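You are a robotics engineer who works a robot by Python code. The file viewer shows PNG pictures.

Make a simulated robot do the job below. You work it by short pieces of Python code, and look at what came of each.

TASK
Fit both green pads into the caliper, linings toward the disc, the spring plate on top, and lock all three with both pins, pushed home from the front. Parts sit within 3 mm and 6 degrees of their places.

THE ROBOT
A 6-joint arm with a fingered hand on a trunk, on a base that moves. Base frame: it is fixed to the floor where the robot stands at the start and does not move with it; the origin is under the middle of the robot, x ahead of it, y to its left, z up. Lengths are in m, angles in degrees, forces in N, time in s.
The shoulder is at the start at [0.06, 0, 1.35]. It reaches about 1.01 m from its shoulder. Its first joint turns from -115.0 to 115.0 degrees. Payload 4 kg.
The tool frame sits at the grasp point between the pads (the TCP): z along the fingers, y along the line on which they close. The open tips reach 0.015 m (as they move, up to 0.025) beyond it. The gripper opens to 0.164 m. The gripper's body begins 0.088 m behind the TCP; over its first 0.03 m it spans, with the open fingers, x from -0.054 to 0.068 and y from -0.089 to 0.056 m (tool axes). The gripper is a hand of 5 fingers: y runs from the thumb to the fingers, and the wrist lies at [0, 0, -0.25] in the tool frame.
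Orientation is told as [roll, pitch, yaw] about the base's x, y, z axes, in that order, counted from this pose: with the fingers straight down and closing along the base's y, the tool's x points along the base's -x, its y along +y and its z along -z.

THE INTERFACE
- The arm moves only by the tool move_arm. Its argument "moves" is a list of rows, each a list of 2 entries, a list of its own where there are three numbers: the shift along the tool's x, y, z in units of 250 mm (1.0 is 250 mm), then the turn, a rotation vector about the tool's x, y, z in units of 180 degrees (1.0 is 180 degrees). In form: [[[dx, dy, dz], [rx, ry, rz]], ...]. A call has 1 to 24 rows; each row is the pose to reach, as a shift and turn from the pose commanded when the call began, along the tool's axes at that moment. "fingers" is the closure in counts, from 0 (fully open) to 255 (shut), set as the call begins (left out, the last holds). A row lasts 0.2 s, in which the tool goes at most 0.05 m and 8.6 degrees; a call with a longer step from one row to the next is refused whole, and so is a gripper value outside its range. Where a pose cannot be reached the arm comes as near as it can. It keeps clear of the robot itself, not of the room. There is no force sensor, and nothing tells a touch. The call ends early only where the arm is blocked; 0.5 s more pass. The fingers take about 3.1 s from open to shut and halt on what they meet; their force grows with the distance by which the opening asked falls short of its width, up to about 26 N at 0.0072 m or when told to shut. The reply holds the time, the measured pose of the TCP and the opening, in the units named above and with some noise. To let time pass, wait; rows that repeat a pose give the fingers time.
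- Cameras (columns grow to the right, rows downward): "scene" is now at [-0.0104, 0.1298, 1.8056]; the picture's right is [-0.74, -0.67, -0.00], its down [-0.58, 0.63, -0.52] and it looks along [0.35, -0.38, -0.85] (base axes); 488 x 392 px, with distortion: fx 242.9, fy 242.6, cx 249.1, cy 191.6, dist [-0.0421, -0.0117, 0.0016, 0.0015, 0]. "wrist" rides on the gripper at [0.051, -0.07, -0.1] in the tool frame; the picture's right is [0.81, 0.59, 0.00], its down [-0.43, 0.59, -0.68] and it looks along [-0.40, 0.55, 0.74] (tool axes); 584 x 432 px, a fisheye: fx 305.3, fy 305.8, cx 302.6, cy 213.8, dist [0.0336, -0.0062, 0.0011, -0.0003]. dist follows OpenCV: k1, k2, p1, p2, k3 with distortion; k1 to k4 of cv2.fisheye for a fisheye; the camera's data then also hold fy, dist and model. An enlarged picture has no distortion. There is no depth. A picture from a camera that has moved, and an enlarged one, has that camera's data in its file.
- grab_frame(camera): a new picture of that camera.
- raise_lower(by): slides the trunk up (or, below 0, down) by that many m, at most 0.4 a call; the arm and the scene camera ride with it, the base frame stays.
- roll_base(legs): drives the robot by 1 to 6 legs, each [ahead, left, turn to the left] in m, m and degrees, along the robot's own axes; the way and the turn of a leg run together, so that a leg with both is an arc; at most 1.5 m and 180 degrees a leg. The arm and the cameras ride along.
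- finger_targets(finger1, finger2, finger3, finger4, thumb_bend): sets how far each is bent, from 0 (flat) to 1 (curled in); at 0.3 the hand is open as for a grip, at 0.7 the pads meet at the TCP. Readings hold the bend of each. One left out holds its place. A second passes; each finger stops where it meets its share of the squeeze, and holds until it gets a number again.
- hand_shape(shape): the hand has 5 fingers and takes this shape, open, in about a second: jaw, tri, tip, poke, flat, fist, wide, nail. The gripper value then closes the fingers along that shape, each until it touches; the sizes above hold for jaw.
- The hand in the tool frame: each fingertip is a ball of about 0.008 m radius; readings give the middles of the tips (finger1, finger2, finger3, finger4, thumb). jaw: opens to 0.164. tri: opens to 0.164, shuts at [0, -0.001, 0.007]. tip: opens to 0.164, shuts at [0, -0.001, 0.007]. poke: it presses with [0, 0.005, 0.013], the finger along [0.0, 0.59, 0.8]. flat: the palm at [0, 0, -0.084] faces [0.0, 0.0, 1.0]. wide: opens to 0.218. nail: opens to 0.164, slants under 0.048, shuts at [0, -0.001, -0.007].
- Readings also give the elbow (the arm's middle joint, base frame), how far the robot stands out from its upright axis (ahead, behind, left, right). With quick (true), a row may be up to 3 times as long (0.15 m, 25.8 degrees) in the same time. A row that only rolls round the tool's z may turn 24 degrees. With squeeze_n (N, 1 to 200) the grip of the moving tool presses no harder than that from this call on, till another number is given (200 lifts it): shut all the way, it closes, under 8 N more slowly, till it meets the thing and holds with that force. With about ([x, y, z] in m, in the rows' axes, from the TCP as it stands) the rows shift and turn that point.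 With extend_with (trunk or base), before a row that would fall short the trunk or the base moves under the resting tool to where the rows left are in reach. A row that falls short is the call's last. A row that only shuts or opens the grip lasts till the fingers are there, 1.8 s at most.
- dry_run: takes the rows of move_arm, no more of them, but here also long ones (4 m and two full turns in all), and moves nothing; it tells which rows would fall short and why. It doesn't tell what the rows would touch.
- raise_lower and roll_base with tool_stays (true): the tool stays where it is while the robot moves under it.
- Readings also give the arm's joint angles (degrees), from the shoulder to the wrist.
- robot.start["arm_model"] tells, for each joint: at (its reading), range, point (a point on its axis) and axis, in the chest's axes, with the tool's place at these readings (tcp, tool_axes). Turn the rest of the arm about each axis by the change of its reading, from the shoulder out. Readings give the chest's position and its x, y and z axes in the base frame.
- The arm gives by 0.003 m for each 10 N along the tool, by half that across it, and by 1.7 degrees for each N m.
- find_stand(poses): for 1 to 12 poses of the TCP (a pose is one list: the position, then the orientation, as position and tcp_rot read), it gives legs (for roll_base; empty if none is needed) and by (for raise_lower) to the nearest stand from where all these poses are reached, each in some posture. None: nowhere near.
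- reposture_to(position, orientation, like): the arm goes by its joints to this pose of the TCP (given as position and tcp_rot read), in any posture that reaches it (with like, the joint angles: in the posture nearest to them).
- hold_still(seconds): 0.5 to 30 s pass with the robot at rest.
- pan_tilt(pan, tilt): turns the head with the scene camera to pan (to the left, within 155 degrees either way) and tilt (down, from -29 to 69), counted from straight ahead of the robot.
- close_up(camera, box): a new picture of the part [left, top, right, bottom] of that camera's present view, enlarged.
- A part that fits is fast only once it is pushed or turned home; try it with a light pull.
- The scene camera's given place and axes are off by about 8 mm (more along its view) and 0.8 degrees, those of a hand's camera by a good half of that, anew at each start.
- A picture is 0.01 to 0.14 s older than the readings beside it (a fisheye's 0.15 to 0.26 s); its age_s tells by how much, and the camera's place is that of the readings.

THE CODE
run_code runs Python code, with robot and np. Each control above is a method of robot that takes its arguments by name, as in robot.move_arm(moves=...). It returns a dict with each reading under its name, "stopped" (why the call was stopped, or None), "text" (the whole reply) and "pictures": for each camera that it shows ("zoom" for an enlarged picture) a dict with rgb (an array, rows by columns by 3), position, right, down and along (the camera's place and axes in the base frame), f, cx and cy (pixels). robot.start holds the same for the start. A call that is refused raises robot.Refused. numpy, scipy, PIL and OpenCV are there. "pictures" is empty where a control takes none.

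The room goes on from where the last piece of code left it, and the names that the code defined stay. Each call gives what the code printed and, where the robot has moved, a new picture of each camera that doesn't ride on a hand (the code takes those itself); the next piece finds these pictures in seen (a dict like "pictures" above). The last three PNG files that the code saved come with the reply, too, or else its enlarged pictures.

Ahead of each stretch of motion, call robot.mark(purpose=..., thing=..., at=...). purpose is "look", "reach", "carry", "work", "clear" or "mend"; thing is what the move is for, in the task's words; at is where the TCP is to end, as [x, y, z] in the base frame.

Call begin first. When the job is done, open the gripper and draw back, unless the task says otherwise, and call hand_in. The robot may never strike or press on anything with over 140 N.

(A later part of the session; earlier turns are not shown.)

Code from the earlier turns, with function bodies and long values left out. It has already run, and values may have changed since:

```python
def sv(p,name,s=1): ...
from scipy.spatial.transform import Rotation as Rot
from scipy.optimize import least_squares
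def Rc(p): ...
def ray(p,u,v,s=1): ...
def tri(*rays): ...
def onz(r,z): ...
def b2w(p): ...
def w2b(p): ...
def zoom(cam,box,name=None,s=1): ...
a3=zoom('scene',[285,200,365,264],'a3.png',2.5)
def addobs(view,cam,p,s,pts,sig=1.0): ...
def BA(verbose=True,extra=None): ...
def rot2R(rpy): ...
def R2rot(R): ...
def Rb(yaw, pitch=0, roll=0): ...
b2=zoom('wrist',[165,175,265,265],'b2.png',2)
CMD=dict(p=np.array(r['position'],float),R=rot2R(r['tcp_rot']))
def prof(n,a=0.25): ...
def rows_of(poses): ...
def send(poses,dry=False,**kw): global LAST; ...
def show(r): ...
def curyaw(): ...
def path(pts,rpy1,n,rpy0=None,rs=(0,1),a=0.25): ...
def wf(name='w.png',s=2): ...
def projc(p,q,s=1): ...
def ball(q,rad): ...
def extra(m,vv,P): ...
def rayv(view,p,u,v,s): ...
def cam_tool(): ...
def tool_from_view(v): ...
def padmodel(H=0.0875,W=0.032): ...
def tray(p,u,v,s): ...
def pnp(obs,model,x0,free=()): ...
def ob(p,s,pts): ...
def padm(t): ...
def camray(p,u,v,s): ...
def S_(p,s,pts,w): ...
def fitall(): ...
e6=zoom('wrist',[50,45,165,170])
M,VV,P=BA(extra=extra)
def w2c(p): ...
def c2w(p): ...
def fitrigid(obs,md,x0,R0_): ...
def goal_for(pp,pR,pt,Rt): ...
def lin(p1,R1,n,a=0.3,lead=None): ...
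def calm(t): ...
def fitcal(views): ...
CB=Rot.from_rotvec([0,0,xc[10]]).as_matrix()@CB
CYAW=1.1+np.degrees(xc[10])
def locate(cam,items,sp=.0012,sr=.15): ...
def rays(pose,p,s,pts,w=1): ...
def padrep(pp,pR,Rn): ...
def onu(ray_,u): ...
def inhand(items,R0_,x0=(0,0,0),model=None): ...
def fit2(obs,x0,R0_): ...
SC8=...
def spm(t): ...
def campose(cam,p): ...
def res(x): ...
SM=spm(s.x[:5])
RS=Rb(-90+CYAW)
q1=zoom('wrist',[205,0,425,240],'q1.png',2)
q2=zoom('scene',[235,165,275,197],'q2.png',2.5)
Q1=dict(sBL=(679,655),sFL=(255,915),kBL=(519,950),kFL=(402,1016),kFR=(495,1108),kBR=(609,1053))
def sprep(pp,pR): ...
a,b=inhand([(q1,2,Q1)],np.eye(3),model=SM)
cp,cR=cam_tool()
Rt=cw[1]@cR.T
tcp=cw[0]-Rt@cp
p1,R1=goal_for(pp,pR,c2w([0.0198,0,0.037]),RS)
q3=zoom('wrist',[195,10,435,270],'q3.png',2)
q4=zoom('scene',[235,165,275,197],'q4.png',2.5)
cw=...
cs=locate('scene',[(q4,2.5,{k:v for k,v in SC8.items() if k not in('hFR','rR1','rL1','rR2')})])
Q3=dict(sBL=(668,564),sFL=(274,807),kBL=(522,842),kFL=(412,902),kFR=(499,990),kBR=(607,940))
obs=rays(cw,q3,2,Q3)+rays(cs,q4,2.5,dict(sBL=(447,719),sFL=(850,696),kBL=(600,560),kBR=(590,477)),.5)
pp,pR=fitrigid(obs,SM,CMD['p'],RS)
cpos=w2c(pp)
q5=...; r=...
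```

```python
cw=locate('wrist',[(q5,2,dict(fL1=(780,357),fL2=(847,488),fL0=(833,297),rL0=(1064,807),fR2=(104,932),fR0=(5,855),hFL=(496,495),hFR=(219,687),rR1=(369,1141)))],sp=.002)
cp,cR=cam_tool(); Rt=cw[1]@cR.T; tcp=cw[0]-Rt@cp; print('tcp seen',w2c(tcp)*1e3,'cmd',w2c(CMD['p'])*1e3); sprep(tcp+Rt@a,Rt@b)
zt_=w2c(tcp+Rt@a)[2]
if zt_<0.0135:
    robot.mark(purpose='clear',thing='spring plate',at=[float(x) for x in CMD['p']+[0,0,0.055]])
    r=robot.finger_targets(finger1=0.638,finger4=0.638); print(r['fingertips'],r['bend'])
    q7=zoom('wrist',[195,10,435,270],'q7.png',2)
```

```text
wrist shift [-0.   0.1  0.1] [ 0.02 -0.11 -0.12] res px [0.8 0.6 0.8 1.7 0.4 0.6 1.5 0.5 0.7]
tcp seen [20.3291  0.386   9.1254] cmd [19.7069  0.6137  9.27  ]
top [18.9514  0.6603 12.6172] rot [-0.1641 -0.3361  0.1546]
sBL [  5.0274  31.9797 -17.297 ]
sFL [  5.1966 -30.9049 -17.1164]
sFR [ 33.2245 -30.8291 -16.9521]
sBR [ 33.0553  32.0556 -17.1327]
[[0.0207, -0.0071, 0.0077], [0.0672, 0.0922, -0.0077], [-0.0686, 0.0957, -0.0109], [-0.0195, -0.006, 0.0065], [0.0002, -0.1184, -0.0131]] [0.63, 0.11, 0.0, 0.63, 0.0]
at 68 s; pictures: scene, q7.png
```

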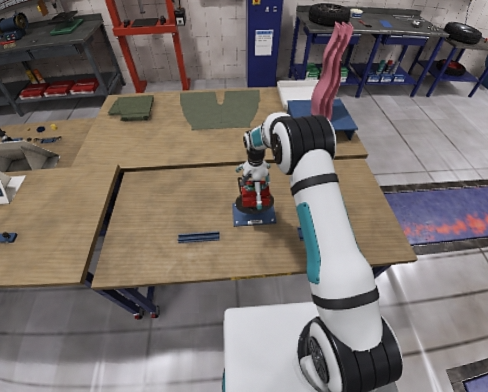

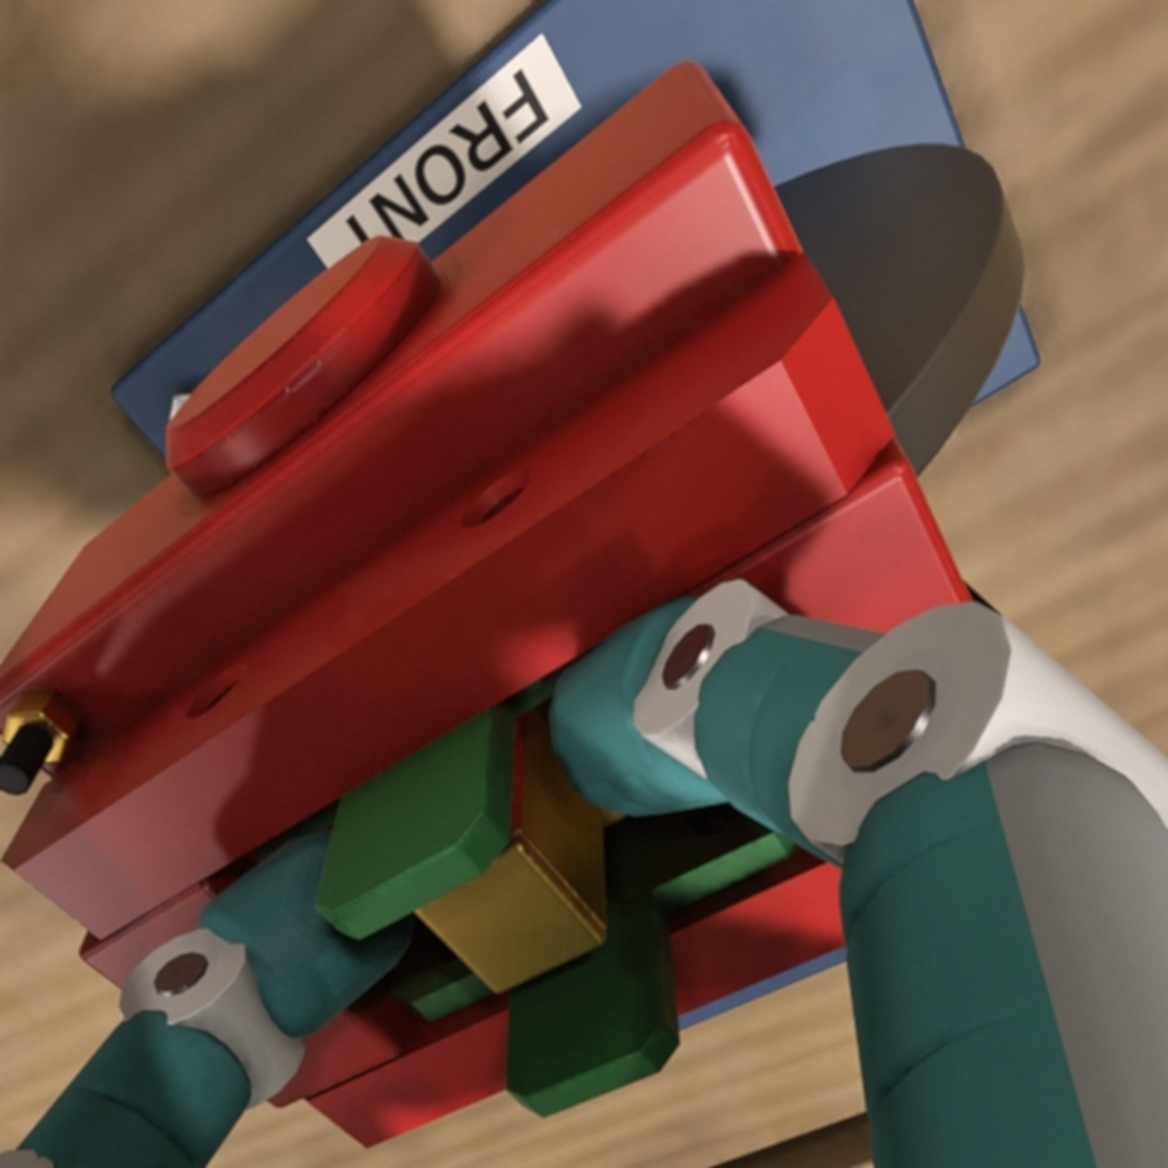

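```python
r=send(path([w2b(CMD['p'])+[0,0,0.04],w2b(CMD['p'])+[0,0,0.062]],[0,0,-90+CYAW],6,rs=(.5,1)))
q8=zoom('wrist',[205,0,405,215],'q8.png',2)
q9=zoom('scene',[235,165,275,197],'q9.png',2.5)
```

```text
t 69.4 stopped None pos_b [ 0.82   -0.0972  1.0749] err mm [-0.8 -0.6 -0.9] rot err [-0.2  -0.2   0.32] grip 0.0998 joints [-8.3, 49.6, 0.0, 79.0, -0.2, 51.1, 7.3] chest [0.064, -0.2244, 1.3489]
at 69 s; pictures: scene, q8.png, q9.png
```

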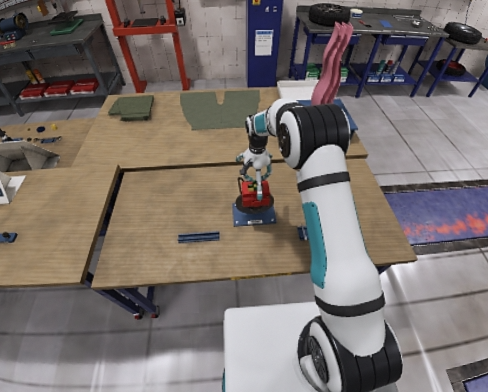

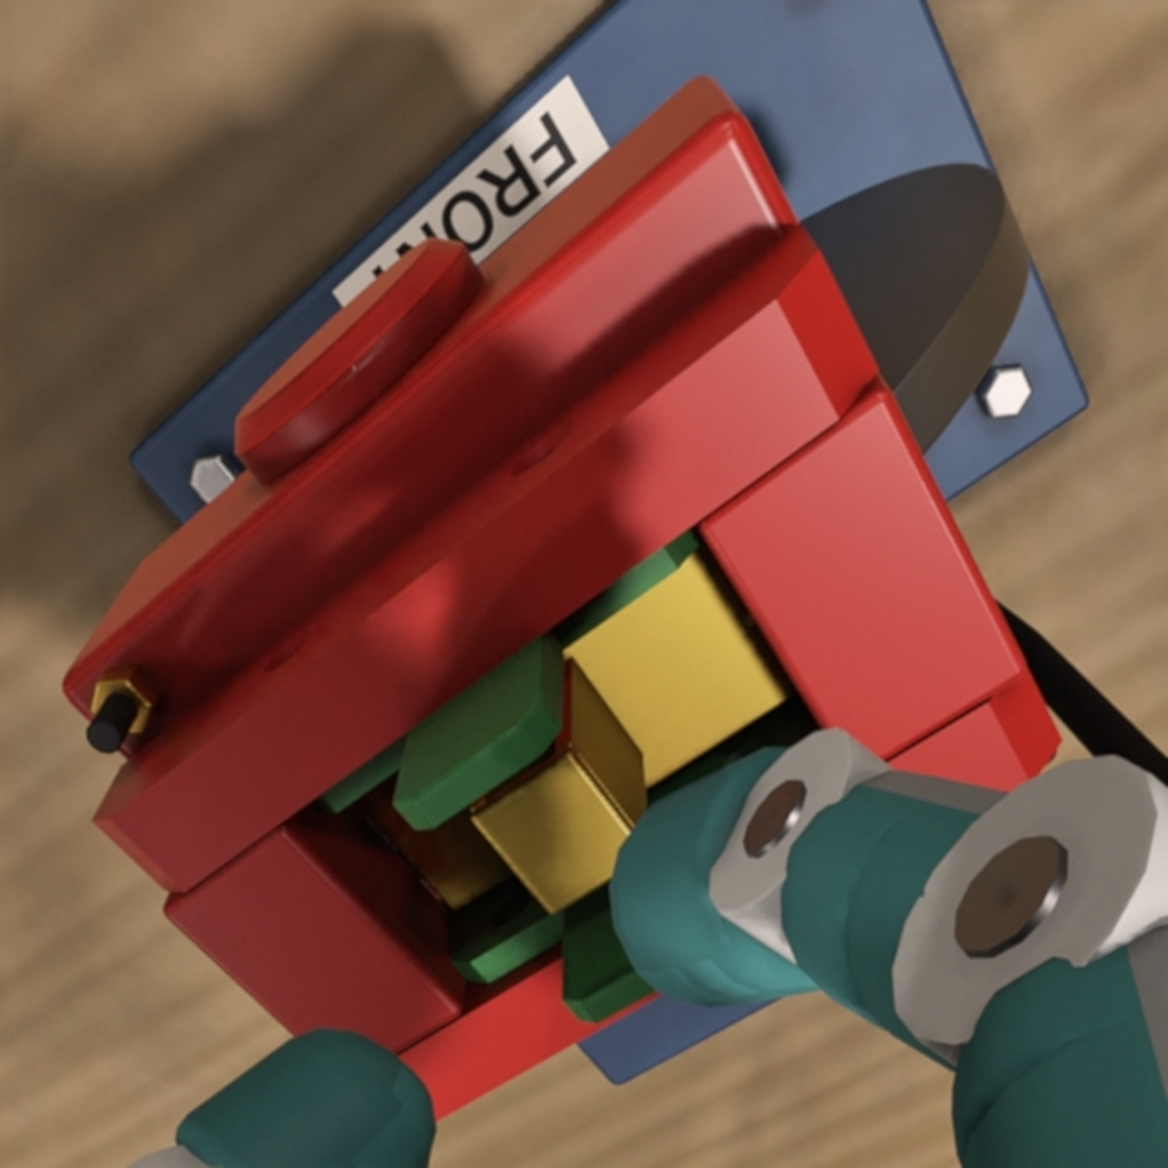

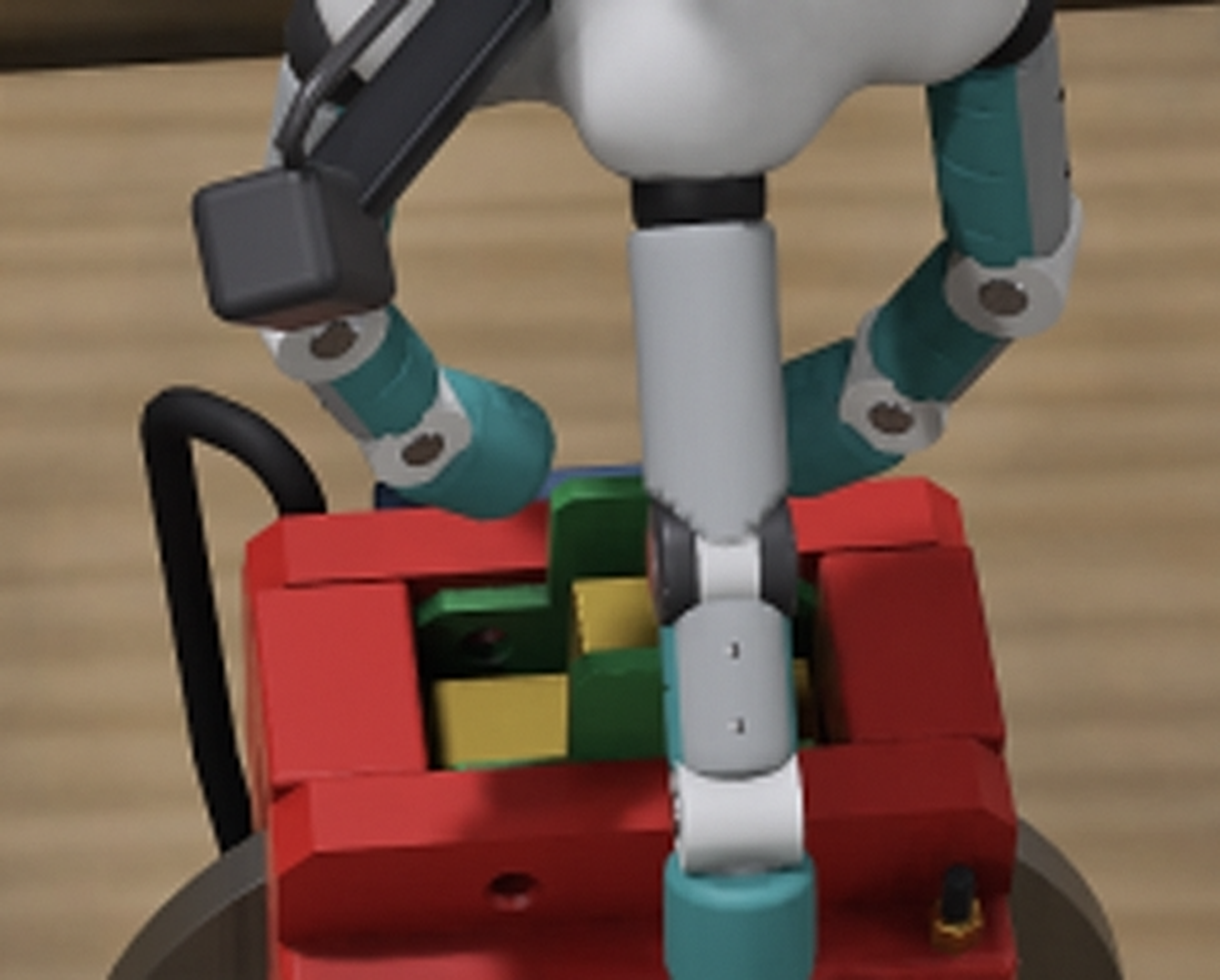

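```python
cw=locate('wrist',[(q8,2,dict(fL1=(776,299),fL2=(838,418),fL0=(818,248),rL2=(988,700),rL0=(1061,741),fR2=(181,892),fR0=(94,821),hFL=(542,450)))],sp=.003)
cs=locate('scene',[(q9,2.5,{k:v for k,v in SC8.items() if k not in('hFR',)})])
obs=rays(cw,q8,2,dict(sBR=(786,700),sFR=(453,908),kBL=(567,757),kFL=(473,818),kFR=(553,914)))+rays(cs,q9,2.5,dict(sBR=(433,681),kBR=(573,581)),.5)
pp,pR=fitrigid(obs,SM,c2w([.02,0,.011]),RS); sprep(pp,pR)
# pins from the earlier views
v5=VV['w5'];v1=VV['w1'];vs=VV['s1']
def T(*L):
    X,e=tri(*[(v[0],v[1]@camray(p,a,b,s)) for v,p,s,a,b in L]); return w2b(X),e
print('tipL',T((v5,e6,2,1022,673),(v1,b2,2,766,991),(vs,a3,2.5,248,360)))
print('tipR',T((v5,e6,2,897,802),(v1,b2,2,586,864),(vs,a3,2.5,420,346)))
print('hdL',w2b(P['hdL']),'hdR',w2b(P['hdR']))
for nm,a in dict(headLin=(718,413),headLout=(660,362),headRin=(598,569),headRout=(538,524),w1=(639,378),w2=(680,339),s1=(838,530),s2=(850,516)).items(): print(nm,w2b(onz((v5[0],v5[1]@camray(e6,*a,2)),0.8003)))
print('rail corner FR top',T((v5,e6,2,575,630),(v1,b2,2,733,668),(vs,a3,2.5,541,540)))
print('rail corner FR top back',T((v5,e6,2,610,656),(v1,b2,2,707,683),(vs,a3,2.5,535,520)))
print('tray FL',T((v5,e6,2,787,305),(v1,b2,2,1079,851),(vs,a3,2.5,224,610)))
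```

```text
wrist shift [ 0.6  0.5 -3.6] [ 0.06 -0.02 -0.12] res px [0.3 0.5 0.9 0.9 0.1 1.4 1.3 0.1]
scene shift [0.1 0.1 0.2] [ 0.03 -0.04 -0.02] res px [0.7 0.7 0.3 0.2 0.9 0.7 0.3 0.  0.1 0.1]
res [0.97 0.56 0.36 0.24 0.43 0.54 1.01]
top [21.0704 -1.3825  7.5614] rot [-0.4849 -0.0377 -1.0333]
sBL [  7.6429  30.0546 -22.456 ]
sFL [  6.5087 -32.818  -21.9242]
sFR [ 34.5326 -33.3234 -21.9036]
sBR [ 35.6668  29.5493 -22.4354]
tipL (array([ 0.7477, -0.321 ,  0.7994]), [0.0014, 0.0009, 0.0009])
tipR (array([ 0.7489, -0.3776,  0.7994]), [0.0014, 0.0006, 0.0009])
hdL [ 0.6631 -0.3234  0.7999] hdR [ 0.6635 -0.3796  0.8006]
headLin [ 0.675  -0.321   0.8003]
headLout [ 0.6628 -0.321   0.8003]
headRin [ 0.676  -0.3764  0.8003]
headRout [ 0.6634 -0.377   0.8003]
w1 [ 0.6618 -0.3278  0.8003]
w2 [ 0.6631 -0.3132  0.8003]
s1 [ 0.7032 -0.3232  0.8003]
s2 [ 0.7031 -0.3181  0.8003]
rail corner FR top (array([ 0.6795, -0.4008,  0.7953]), [0.001, 0.0003, 0.0007])
rail corner FR top back (array([ 0.6872, -0.4008,  0.7951]), [0.0009, 0.0006, 0.0006])
tray FL (array([ 0.6699, -0.301 ,  0.7807]), [0.0007, 0.0004, 0.0007])
at 69 s; pictures: none, as the robot has not moved
```

```python
PT=np.array([0,-0.0049,0.0075])   # pinch point in the tool frame
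RP=Rb(-89,0,15)
hd=np.array([0.6631,-0.3222,0.8000])
gp=w2b(b2w(hd+[0.0057,0.0001,0])-RP@PT); print(gp)
robot.mark(purpose='reach',thing='first pin',at=[float(x) for x in b2w(gp)])
r=robot.finger_targets(finger1=0.605,finger4=0.605,finger2=0.0,thumb_bend=0.585); print(r['fingertips'],r['bend'])
ps=path([[0.76,-0.24,1.13],[gp[0]-.005,gp[1],1.06],[gp[0]-.005,gp[1],0.95],gp+[-0.004,0,0.028]],[15,0,-89],15,a=0.3,rs=(0.0,.7))
print(np.array([w2b(p+R@[0.068,0.093,-0.008]) for p,R in ps])[1::2])
r=send(ps); print(r['fingertips'],r['bend'])
w8=wf()
```

```text
[ 0.6716 -0.3221  0.8085]
[[0.0276, -0.0087, 0.007], [0.0672, 0.0922, -0.0077], [-0.0686, 0.0957, -0.0109], [-0.0268, -0.0087, 0.0066], [0.0002, -0.0493, 0.0133]] [0.6, 0.11, 0.0, 0.6, 0.58]
[[ 0.9048 -0.0436  1.0911]
 [ 0.8783 -0.0942  1.1059]
 [ 0.8314 -0.1651  1.1025]
 [ 0.7858 -0.2201  1.0601]
 [ 0.7598 -0.2465  0.9871]
 [ 0.7541 -0.2522  0.9117]
 [ 0.7541 -0.2525  0.8731]]
t 75.5 stopped None pos_b [ 0.6676 -0.3222  0.8351] err mm [ 0.  -0.1 -1.4] rot err [ 0.  -0.1  0.3] grip 0.021 joints [17.8, 63.6, 0.0, 107.9, 140.4, 7.6, -158.8] chest [0.0634, -0.227, 1.3498]
[[0.0276, -0.0087, 0.007], [0.0672, 0.0922, -0.0077], [-0.0686, 0.0957, -0.0109], [-0.0268, -0.0087, 0.0066], [-0.0002, -0.0328, 0.0066]] [0.6, 0.11, 0.0, 0.6, 0.58]
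at 75 s; pictures: scene, w.png
```

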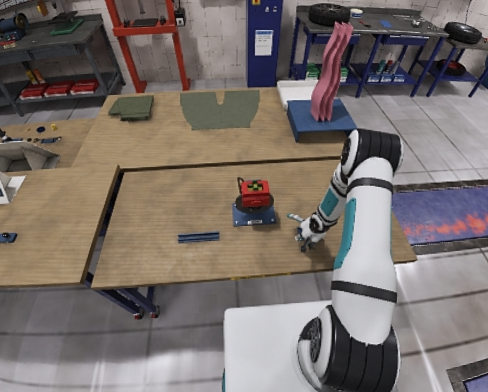

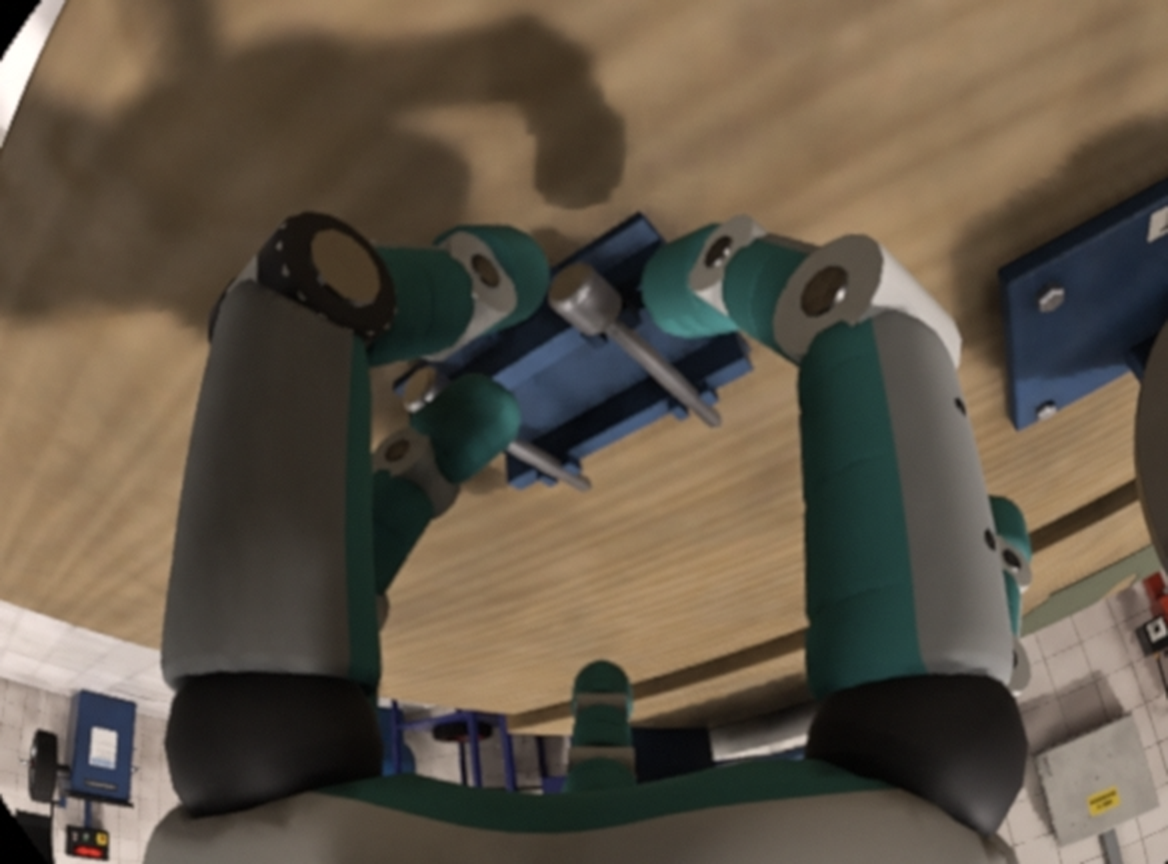

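```python
AM=robot.start['arm_model']
def fk(q):
    R=np.eye(3);t=np.zeros(3)
    for i in range(7):
        ax=np.array(AM['axis'][i])
        if np.linalg.norm(ax)<.5: continue
        Ri=Rot.from_rotvec(ax/np.linalg.norm(ax)*np.radians(q[i]-AM['at'][i])).as_matrix();pt=np.array(AM['point'][i])
        t=t+R@(pt-Ri@pt);R=R@Ri
    return R@np.array(AM['tcp'])+t,R@np.array(AM['tool_axes']).T
def fkw(q,rd,dz=0):
    p,R=fk(q);A=np.array(rd['chest axes']).T;return np.array(rd['chest position'])+[0,0,dz]+A@p,A@R
def ik(p,R,q0,rd,dz=0):
    def res(q):
        a,b=fkw(q,rd,dz);return np.r_[(a-p)*1e3,np.degrees(Rot.from_matrix(b@R.T).as_rotvec()),q[2],(q-q0)*1e-4]
    return least_squares(res,np.array(q0,float)).x
print(w2b(fkw(r['joint angles'],r)[0]))
q=np.array(r['joint angles'])
for p,R in lin(b2w(gp),RP,4): q=ik(p,R,q,r); print(np.round(q,1))
pre=c2w([-0.014-0.0697-0.0098-0.012,0.0212,-0.0128])-RP@PT; print(w2b(pre))
for t in np.linspace(0,1,9)[1:]:
    p=b2w(gp)+(pre-b2w(gp))*np.array([t*t,t*t,t]); q=ik(p,RP,q,r); print(np.round(w2b(p),3),np.round(q,1))
t1=zoom('wrist',[255,100,385,230],'t1.png',2)
t2=zoom('scene',[285,208,333,246],'t2.png',2)
```

```text
[ 0.669  -0.322   0.8359]
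[  17.8   64.1    0.   107.6  141.8    7.7 -159.9]
[  17.7   65.7   -0.   106.3  143.     7.9 -161.1]
[  17.7   67.3   -0.   104.9  144.1    8.1 -162.1]
[  17.7   68.     0.   104.3  144.5    8.2 -162.5]
[ 0.6979 -0.0786  1.0002]
[ 0.672 -0.318  0.832] [  17.2   64.2   -0.   107.2  141.3    7.4 -158.8]
[ 0.673 -0.307  0.856] [  15.7   60.4    0.   110.1  139.1    6.5 -155.1]
[ 0.675 -0.288  0.88 ] [  13.2   56.5   -0.   112.9  137.7    5.4 -151.1]
[ 0.678 -0.261  0.904] [   9.6   52.5   -0.   115.4  135.6    3.9 -145.6]
[ 0.682 -0.227  0.928] [   5.    48.7    0.   117.3  125.7    1.8 -131.1]
[ 0.686 -0.185  0.952] [  -0.7   45.1   -0.   118.4  181.8   -1.3 -181.8]
[ 0.692 -0.136  0.976] [  -7.1   42.     0.   118.3  160.7   -5.  -154.6]
[ 0.698 -0.079  1.   ] [ -14.2   39.8   -0.   116.3  159.4   -9.8 -146.6]
at 75 s; pictures: t1.png, t2.png
```

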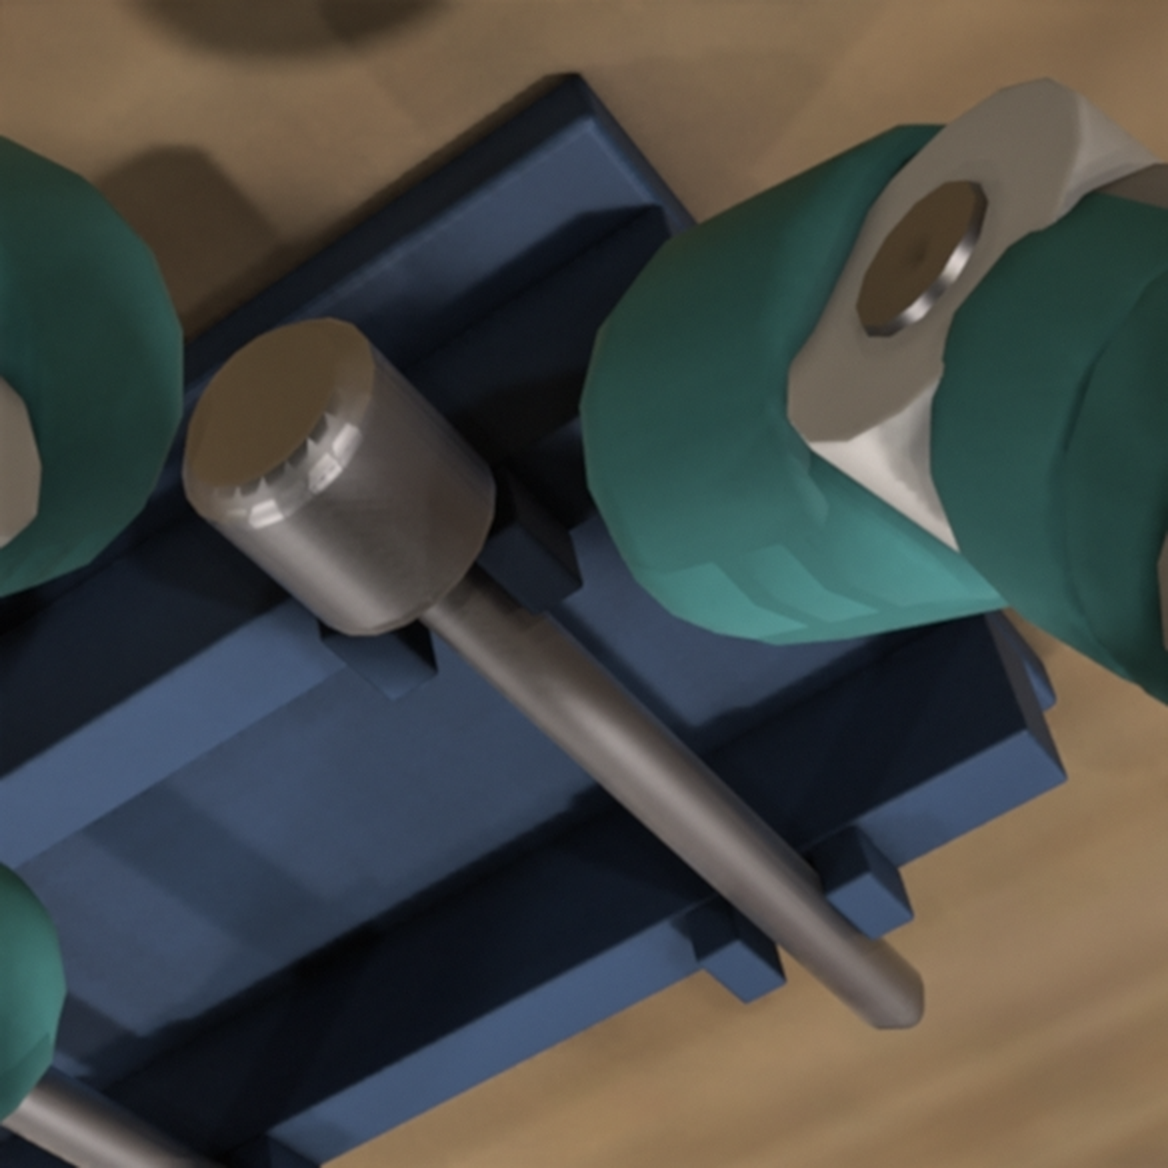

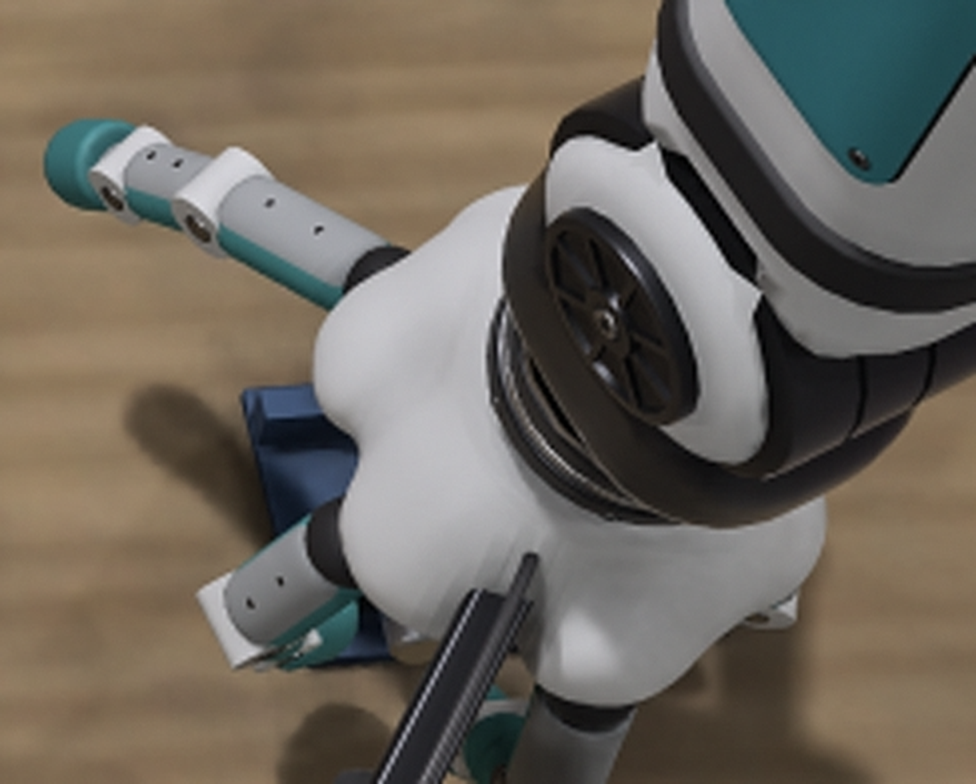

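```python
home=lambda v: c2w([-0.014-0.0098,v,-0.0128])-RP@PT
keyp=[b2w(gp),b2w(gp+[0,-.056,0]),b2w([.68,-.25,.95]),pre,home(.021),pre+b2w([0,-.042,0]),home(-.021)]
for dz in (-.15,-.2,-.25,-.3,-.35):
    print(dz)
    for p in keyp: print('  ',np.round(ik(p,RP,np.array([0,30,0,110,10,25,0.]),r,dz),1))
q=np.array(r['joint angles'])
for dz in np.linspace(0,-.28,15): q=ik(CMD['p'],RP,q,r,dz); print(round(dz,2),np.round(q,1))
```

```text
-0.15
   [ 17.7  44.5  -0.  117.9  56.1   5.7 -73.7]
   [ 24.5  45.9  -0.  114.3  46.5   8.8 -70.5]
   [  8.1  22.9  -0.  124.    7.4  18.3 -15.5]
   [-14.2  19.9   0.  118.4  -7.5  27.2  19.8]
   [-12.1  29.9   0.  102.5  -5.4  32.9  15.6]
   [ -8.9  18.8   0.  120.   -4.7  26.3  12.2]
   [ -7.6  29.1  -0.  103.9  -3.3  32.1   9.6]
-0.2
   [ 17.7  36.9  -0.  120.6  30.1   9.5 -47.5]
   [ 24.5  38.5  -0.  116.9  30.6  12.6 -54.4]
   [  8.1  16.4   0.  123.7   5.5  25.1 -13.4]
   [-14.1  14.6   0.  117.   -6.2  33.9  18.2]
   [-12.1  25.4   0.  101.1  -4.7  38.7  14.7]
   [ -8.9  13.4   0.  118.6  -3.8  33.1  11.2]
   [ -7.6  24.5   0.  102.5  -2.9  38.    9. ]
-0.25
   [ 17.7  29.5  -0.  122.1  19.   14.8 -36.2]
   [ 24.5  31.4   0.  118.4  21.6  17.6 -45.1]
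   [  8.1  10.7  -0.  122.3   4.4  32.2 -12.2]
   [-14.1  10.1   0.  114.6  -5.3  40.7  17. ]
   [-12.1  21.6  -0.   98.8  -4.1  44.8  14. ]
   [ -8.9   8.8   0.  116.2  -3.3  40.1  10.5]
   [ -7.6  20.6  -0.  100.2  -2.5  44.2   8.6]
-0.3
   [ 17.7  22.6   0.  122.7  13.4  20.9 -30.4]
   [ 24.5  24.9   0.  119.   16.3  23.3 -39.4]
   [  8.1   6.   -0.  119.8   3.7  39.4 -11.3]
   [-14.1   6.5  -0.  111.2  -4.7  47.7  16.2]
   [-12.1  18.6   0.   95.5  -3.7  51.2  13.4]
   [ -8.9   5.2   0.  112.8  -2.9  47.1   9.9]
   [-7.6 17.6  0.  96.9 -2.3 50.6  8.2]
-0.35
   [ 17.7  16.4  -0.  122.1  10.3  27.5 -27. ]
   [ 24.5  18.9  -0.  118.4  13.   29.6 -35.8]
   [  8.1   2.2   0.  116.4   3.2  46.6 -10.7]
   [-14.1   3.9   0.  106.9  -4.2  54.6  15.5]
   [-12.1  16.4  -0.   91.1  -3.5  57.7  12.9]
   [ -8.9   2.5   0.  108.5  -2.6  54.1   9.5]
   [-7.6 15.4 -0.  92.6 -2.1 57.1  7.9]
0.0 [  17.8   63.4    0.   108.2  141.1    7.6 -159.3]
-0.02 [  17.8   60.3   -0.   110.3  135.6    6.8 -153.7]
-0.04 [  17.8   57.1   -0.   112.2  127.6    6.  -145.7]
-0.06 [  17.8   54.    -0.   114.   116.     5.3 -134.1]
-0.08 [  17.8   50.8    0.   115.7  100.     4.9 -117.9]
-0.1 [ 17.8  47.7  -0.  117.2  80.5   4.8 -98.4]
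-0.12 [ 17.9  44.6  -0.  118.5  61.7   5.4 -79.5]
-0.14 [ 17.9  41.5  -0.  119.7  46.8   6.6 -64.5]
-0.16 [ 17.9  38.4   0.  120.7  36.2   8.1 -53.9]
-0.18 [ 17.9  35.4   0.  121.6  28.9  10.  -46.4]
-0.2 [ 17.9  32.4  -0.  122.3  23.6  12.  -41.1]
-0.22 [ 17.9  29.4  -0.  122.8  19.8  14.3 -37.2]
-0.24 [ 17.9  26.6  -0.  123.1  17.   16.6 -34.2]
-0.26 [ 17.9  23.8   0.  123.3  14.8  19.1 -32. ]
-0.28 [ 17.9  21.1   0.  123.4  13.1  21.7 -30.1]
at 75 s; pictures: none, as the robot has not moved
```

```python
r=robot.raise_lower(by=-0.25,tool_stays=True); show(r); print(r['text'])
t3=zoom('wrist',[255,100,385,230],'t3.png',2)
```

```text
t 77.4 stopped None pos_b [ 0.667  -0.3228  0.8369] err mm [-0.6 -0.7  0.4] rot err [ 0.  -0.1  0.3] grip 0.021 joints [17.8, 51.6, 0.0, 115.1, 102.6, 4.9, -120.7] chest [0.0631, -0.2264, 1.2763]
t: 77.4
position: [0.5283, -0.5196, 0.8369]
tcp_rot: [15.1, 0.0, -107.4]
grip_width: 0.021
shape: fingers
bend: [0.6, 0.11, 0.0, 0.6, 0.58]
fingertips: [[0.0276, -0.0087, 0.007], [0.0662, 0.0919, -0.008], [-0.0686, 0.0957, -0.0109], [-0.0268, -0.0087, 0.0066], [-0.0002, -0.0328, 0.0066]]
joint angles: [17.8, 51.6, 0.0, 115.1, 102.6, 4.9, -120.7]
elbow: [0.3627, -0.4205, 1.4628]
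out of reach, approached as far as the arm can: row 1
trunk travel left (down, up): [-0.801, 0.189]
robot x, y, heading: [0.0649, -0.2256, -18.2]
stands out: [0.641, 0.349, 0.308, 0.309]
chest position: [0.0631, -0.2264, 1.2763]
chest axes: [[0.949, -0.3152, -0.0016], [0.3152, 0.949, -0.0002], [0.0016, -0.0003, 1.0]]
head pan, tilt: [-4.9, 52.0]
at 77 s; pictures: scene, t3.png
```

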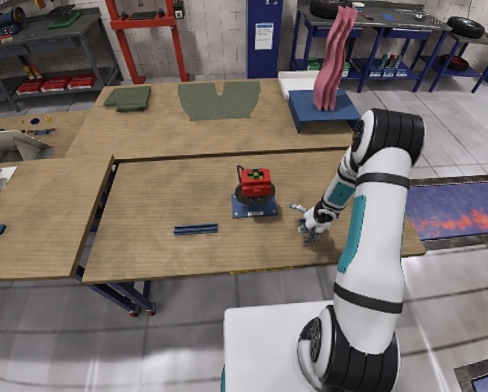

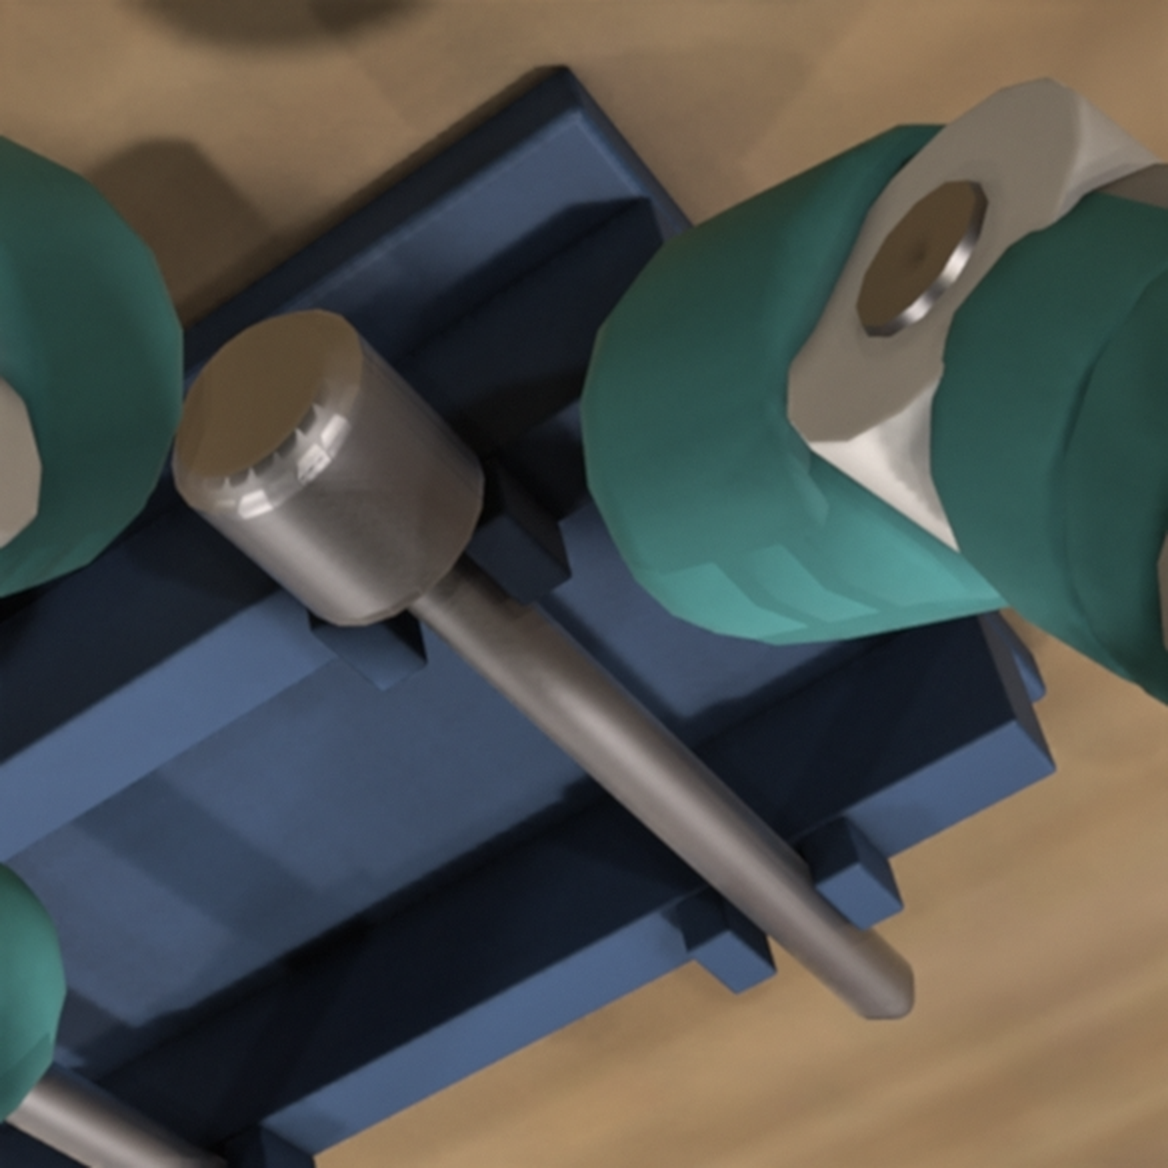

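```python
for i in range(4):
    left=1.10-r['chest position'][2]
    if left>-0.02: break
    r=robot.raise_lower(by=float(round(left,3)),tool_stays=True); show(r); print([l for l in r['text'].split('\n') if 'reach' in l])
t3=zoom('wrist',[255,100,385,230],'t3.png',2)
```

```text
t 81.1 stopped None pos_b [ 0.6666 -0.3224  0.837 ] err mm [-1.  -0.4  0.5] rot err [ 0.  -0.1  0.3] grip 0.021 joints [17.8, 25.0, 0.0, 123.1, 15.5, 18.2, -32.8] chest [0.063, -0.2249, 1.0982]
[]
at 81 s; pictures: scene, t3.png
```

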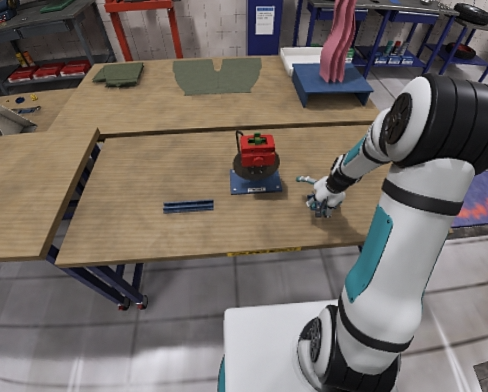

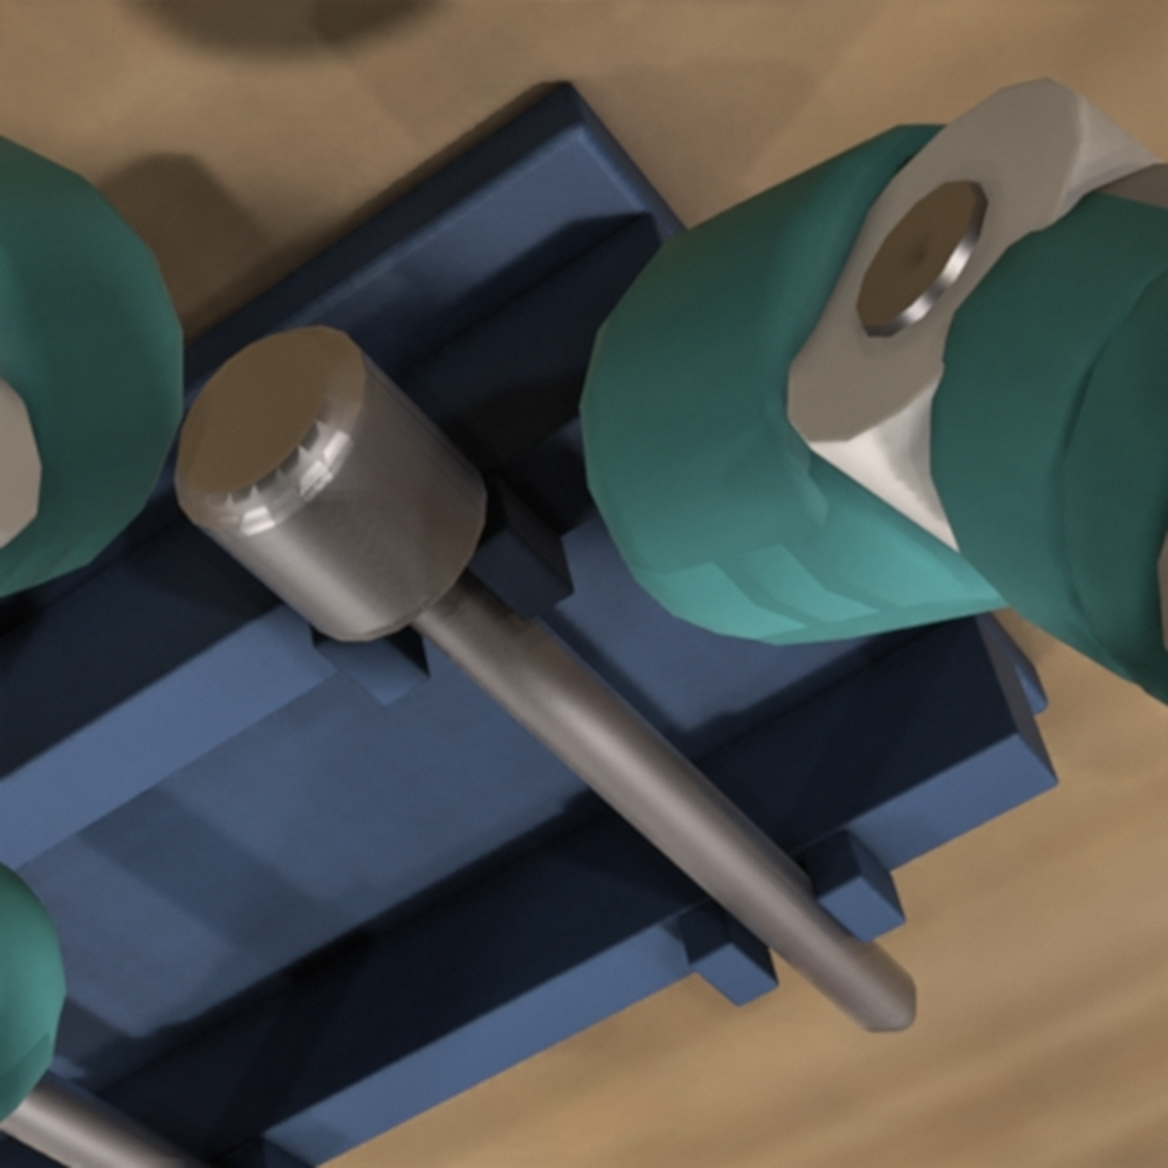

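```python
def pinres(E,A,dim,feat,tr):
    Rh,Lh,rs,L=dim;out=[]
    def dl(o,d):
        n=np.cross(d,A);n/=np.linalg.norm(n);return abs((o-E)@n)
    for k,pts in feat.items():
        for q in pts:
            o,d=tr(*q)
            if k=='head': out.append(dl(o,d)-Rh)
            elif k=='shaft': out.append(dl(o,d)-rs)
            elif k=='rim':
                c=E+A*Lh;t=((c-o)@A)/(d@A);x=o+t*d-c;rr=x/np.linalg.norm(x);n=np.cross(np.cross(A,rr),d);n/=np.linalg.norm(n)
                out.append((np.linalg.norm(x)-Rh)*abs(n@rr))
            elif k=='end':
                e=np.cross(E-o,d);out+=list(e*.6)
            elif k=='tip':
                out.append(np.linalg.norm(np.cross(E+A*(L-.0015)-o,d))-.0015)
    return np.array(out)*1e3
F3=dict(end=[(259,409)],head=[(200,527),(260,579),(315,626),(370,357),(425,418),(478,476)],rim=[(487,505),(470,564),(420,618),(360,641)],shaft=[(420,632),(640,826),(850,1012),(475,576),(690,773),(890,957)],tip=[(905,1028),(916,1008)])
cwp=campose('wrist',t3)
def res(x):
    A=b2w([np.cos(x[2]),np.sin(x[2]),0]);E=b2w([x[0],x[1],0.8000])
    return pinres(E,A,x[3:],F3,lambda u,v:(cwp[0],cwp[1]@camray(t3,u,v,2)))
s=least_squares(res,[.663,-.322,0.02,.007,.0155,.0026,.085],x_scale=1e-3);print(s.x[:2],np.degrees(s.x[2]),s.x[3:]*1e3,np.round(s.fun,2))
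PD=s.x[3:].copy()
cp,cR=cam_tool();Rt=cwp[1]@cR.T;tcp=cwp[0]-Rt@cp;print('tcp by camera reading',w2b(tcp),w2b(CMD['p']))
Ew=b2w([s.x[0],s.x[1],.8]);print('end in tool',Rt.T@(Ew-tcp)*1e3)
t4=zoom('scene',[220,118,296,178],'t4.png',2.5)
t5=zoom('scene',[298,182,346,220],'t5.png',2)
```

```text
[ 0.662  -0.3236] 1.4798639828151097 [ 6.9626 14.2318  2.6072 87.5365] [ 0.3  -0.01  0.18 -0.06 -0.02 -0.02  0.28  0.03 -0.18  0.08  0.08 -0.04 -0.14  0.25  0.11 -0.02 -0.45 -0.12  0.23 -0.03  0.05]
tcp by camera reading [ 0.6676 -0.3223  0.8372] [ 0.6676 -0.3221  0.8365]
end in tool [ -1.1296 -14.9533  34.4718]
at 81 s; pictures: t4.png, t5.png
```

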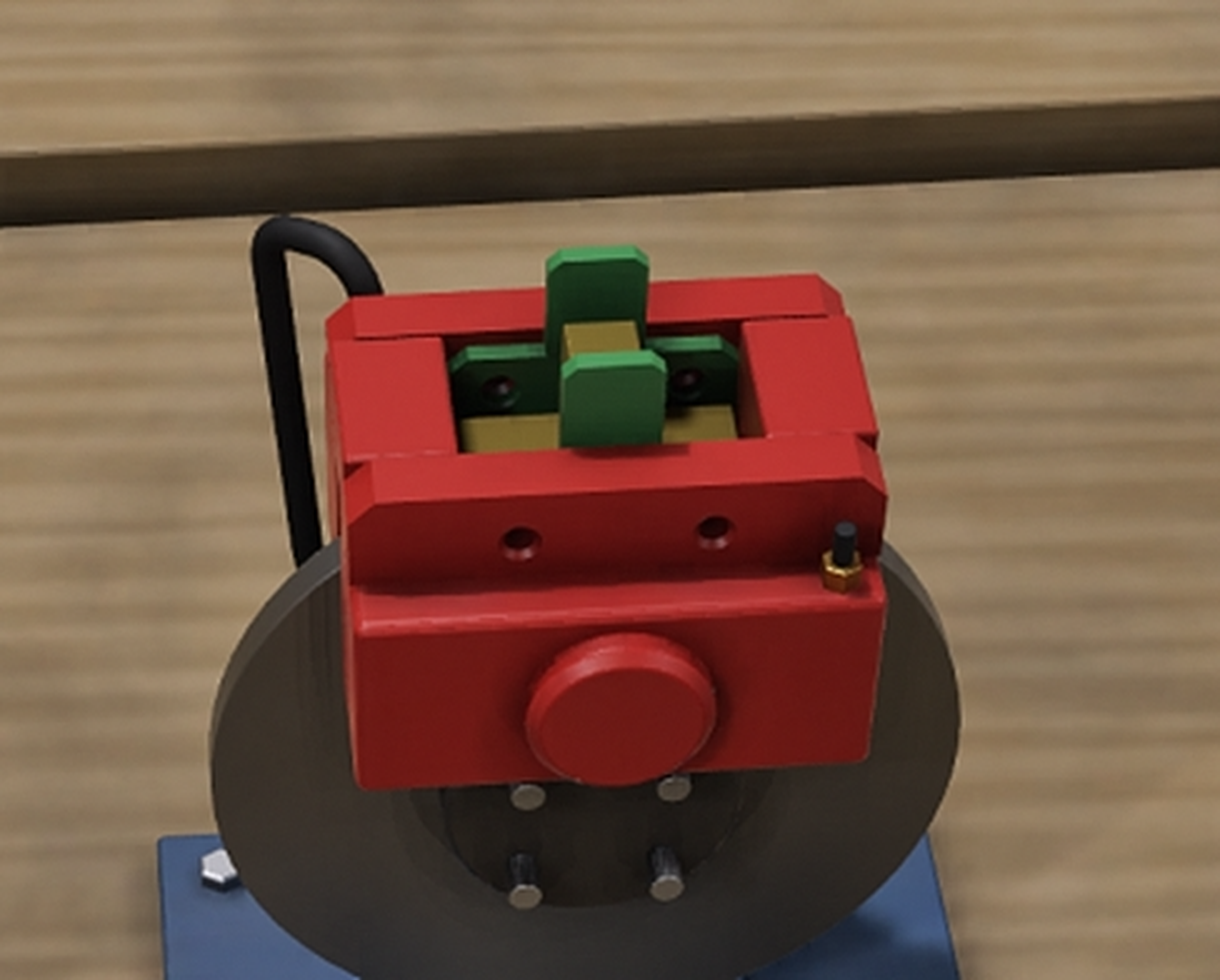

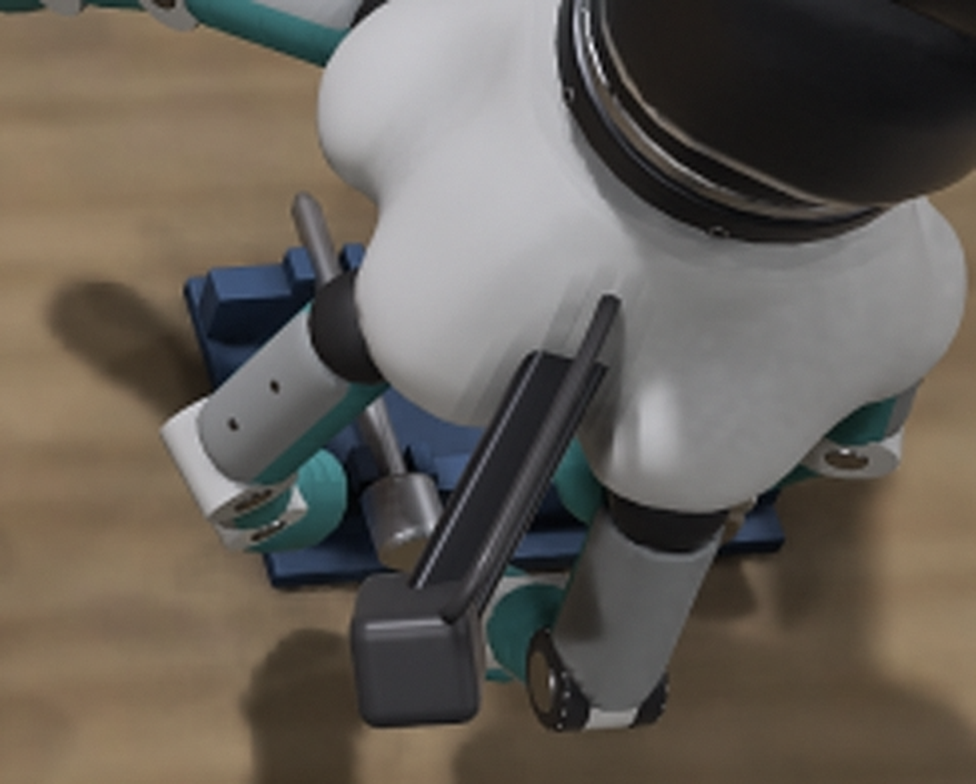

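```python
RP=Rb(-88.7,0,15)
A=b2w([np.cos(.022),np.sin(.022),0])
tgt=Ew+A*0.0052-RP@PT
print(w2b(tgt-tcp))
r=send(lin(CMD['p']+(tgt-tcp),RP,5,lead=.6)); print(r['fingertips'])
t6=zoom('wrist',[240,110,400,270],'t6.png',2)
t7=zoom('scene',[298,182,346,220],'t7.png',2)
```

```text
[ 0.0025 -0.0011 -0.0286]
t 82.5 stopped None pos_b [ 0.6696 -0.3233  0.8075] err mm [-0.5 -0.1 -0.4] rot err [ 0.  -0.1 -0. ] grip 0.021 joints [17.9, 29.4, 0.0, 122.2, 19.2, 14.9, -36.8] chest [0.0631, -0.225, 1.0983]
[[0.0276, -0.0087, 0.007], [0.0662, 0.0919, -0.008], [-0.0686, 0.0957, -0.0109], [-0.0268, -0.0087, 0.0066], [-0.0002, -0.0328, 0.0066]]
at 83 s; pictures: scene, t6.png, t7.png
```

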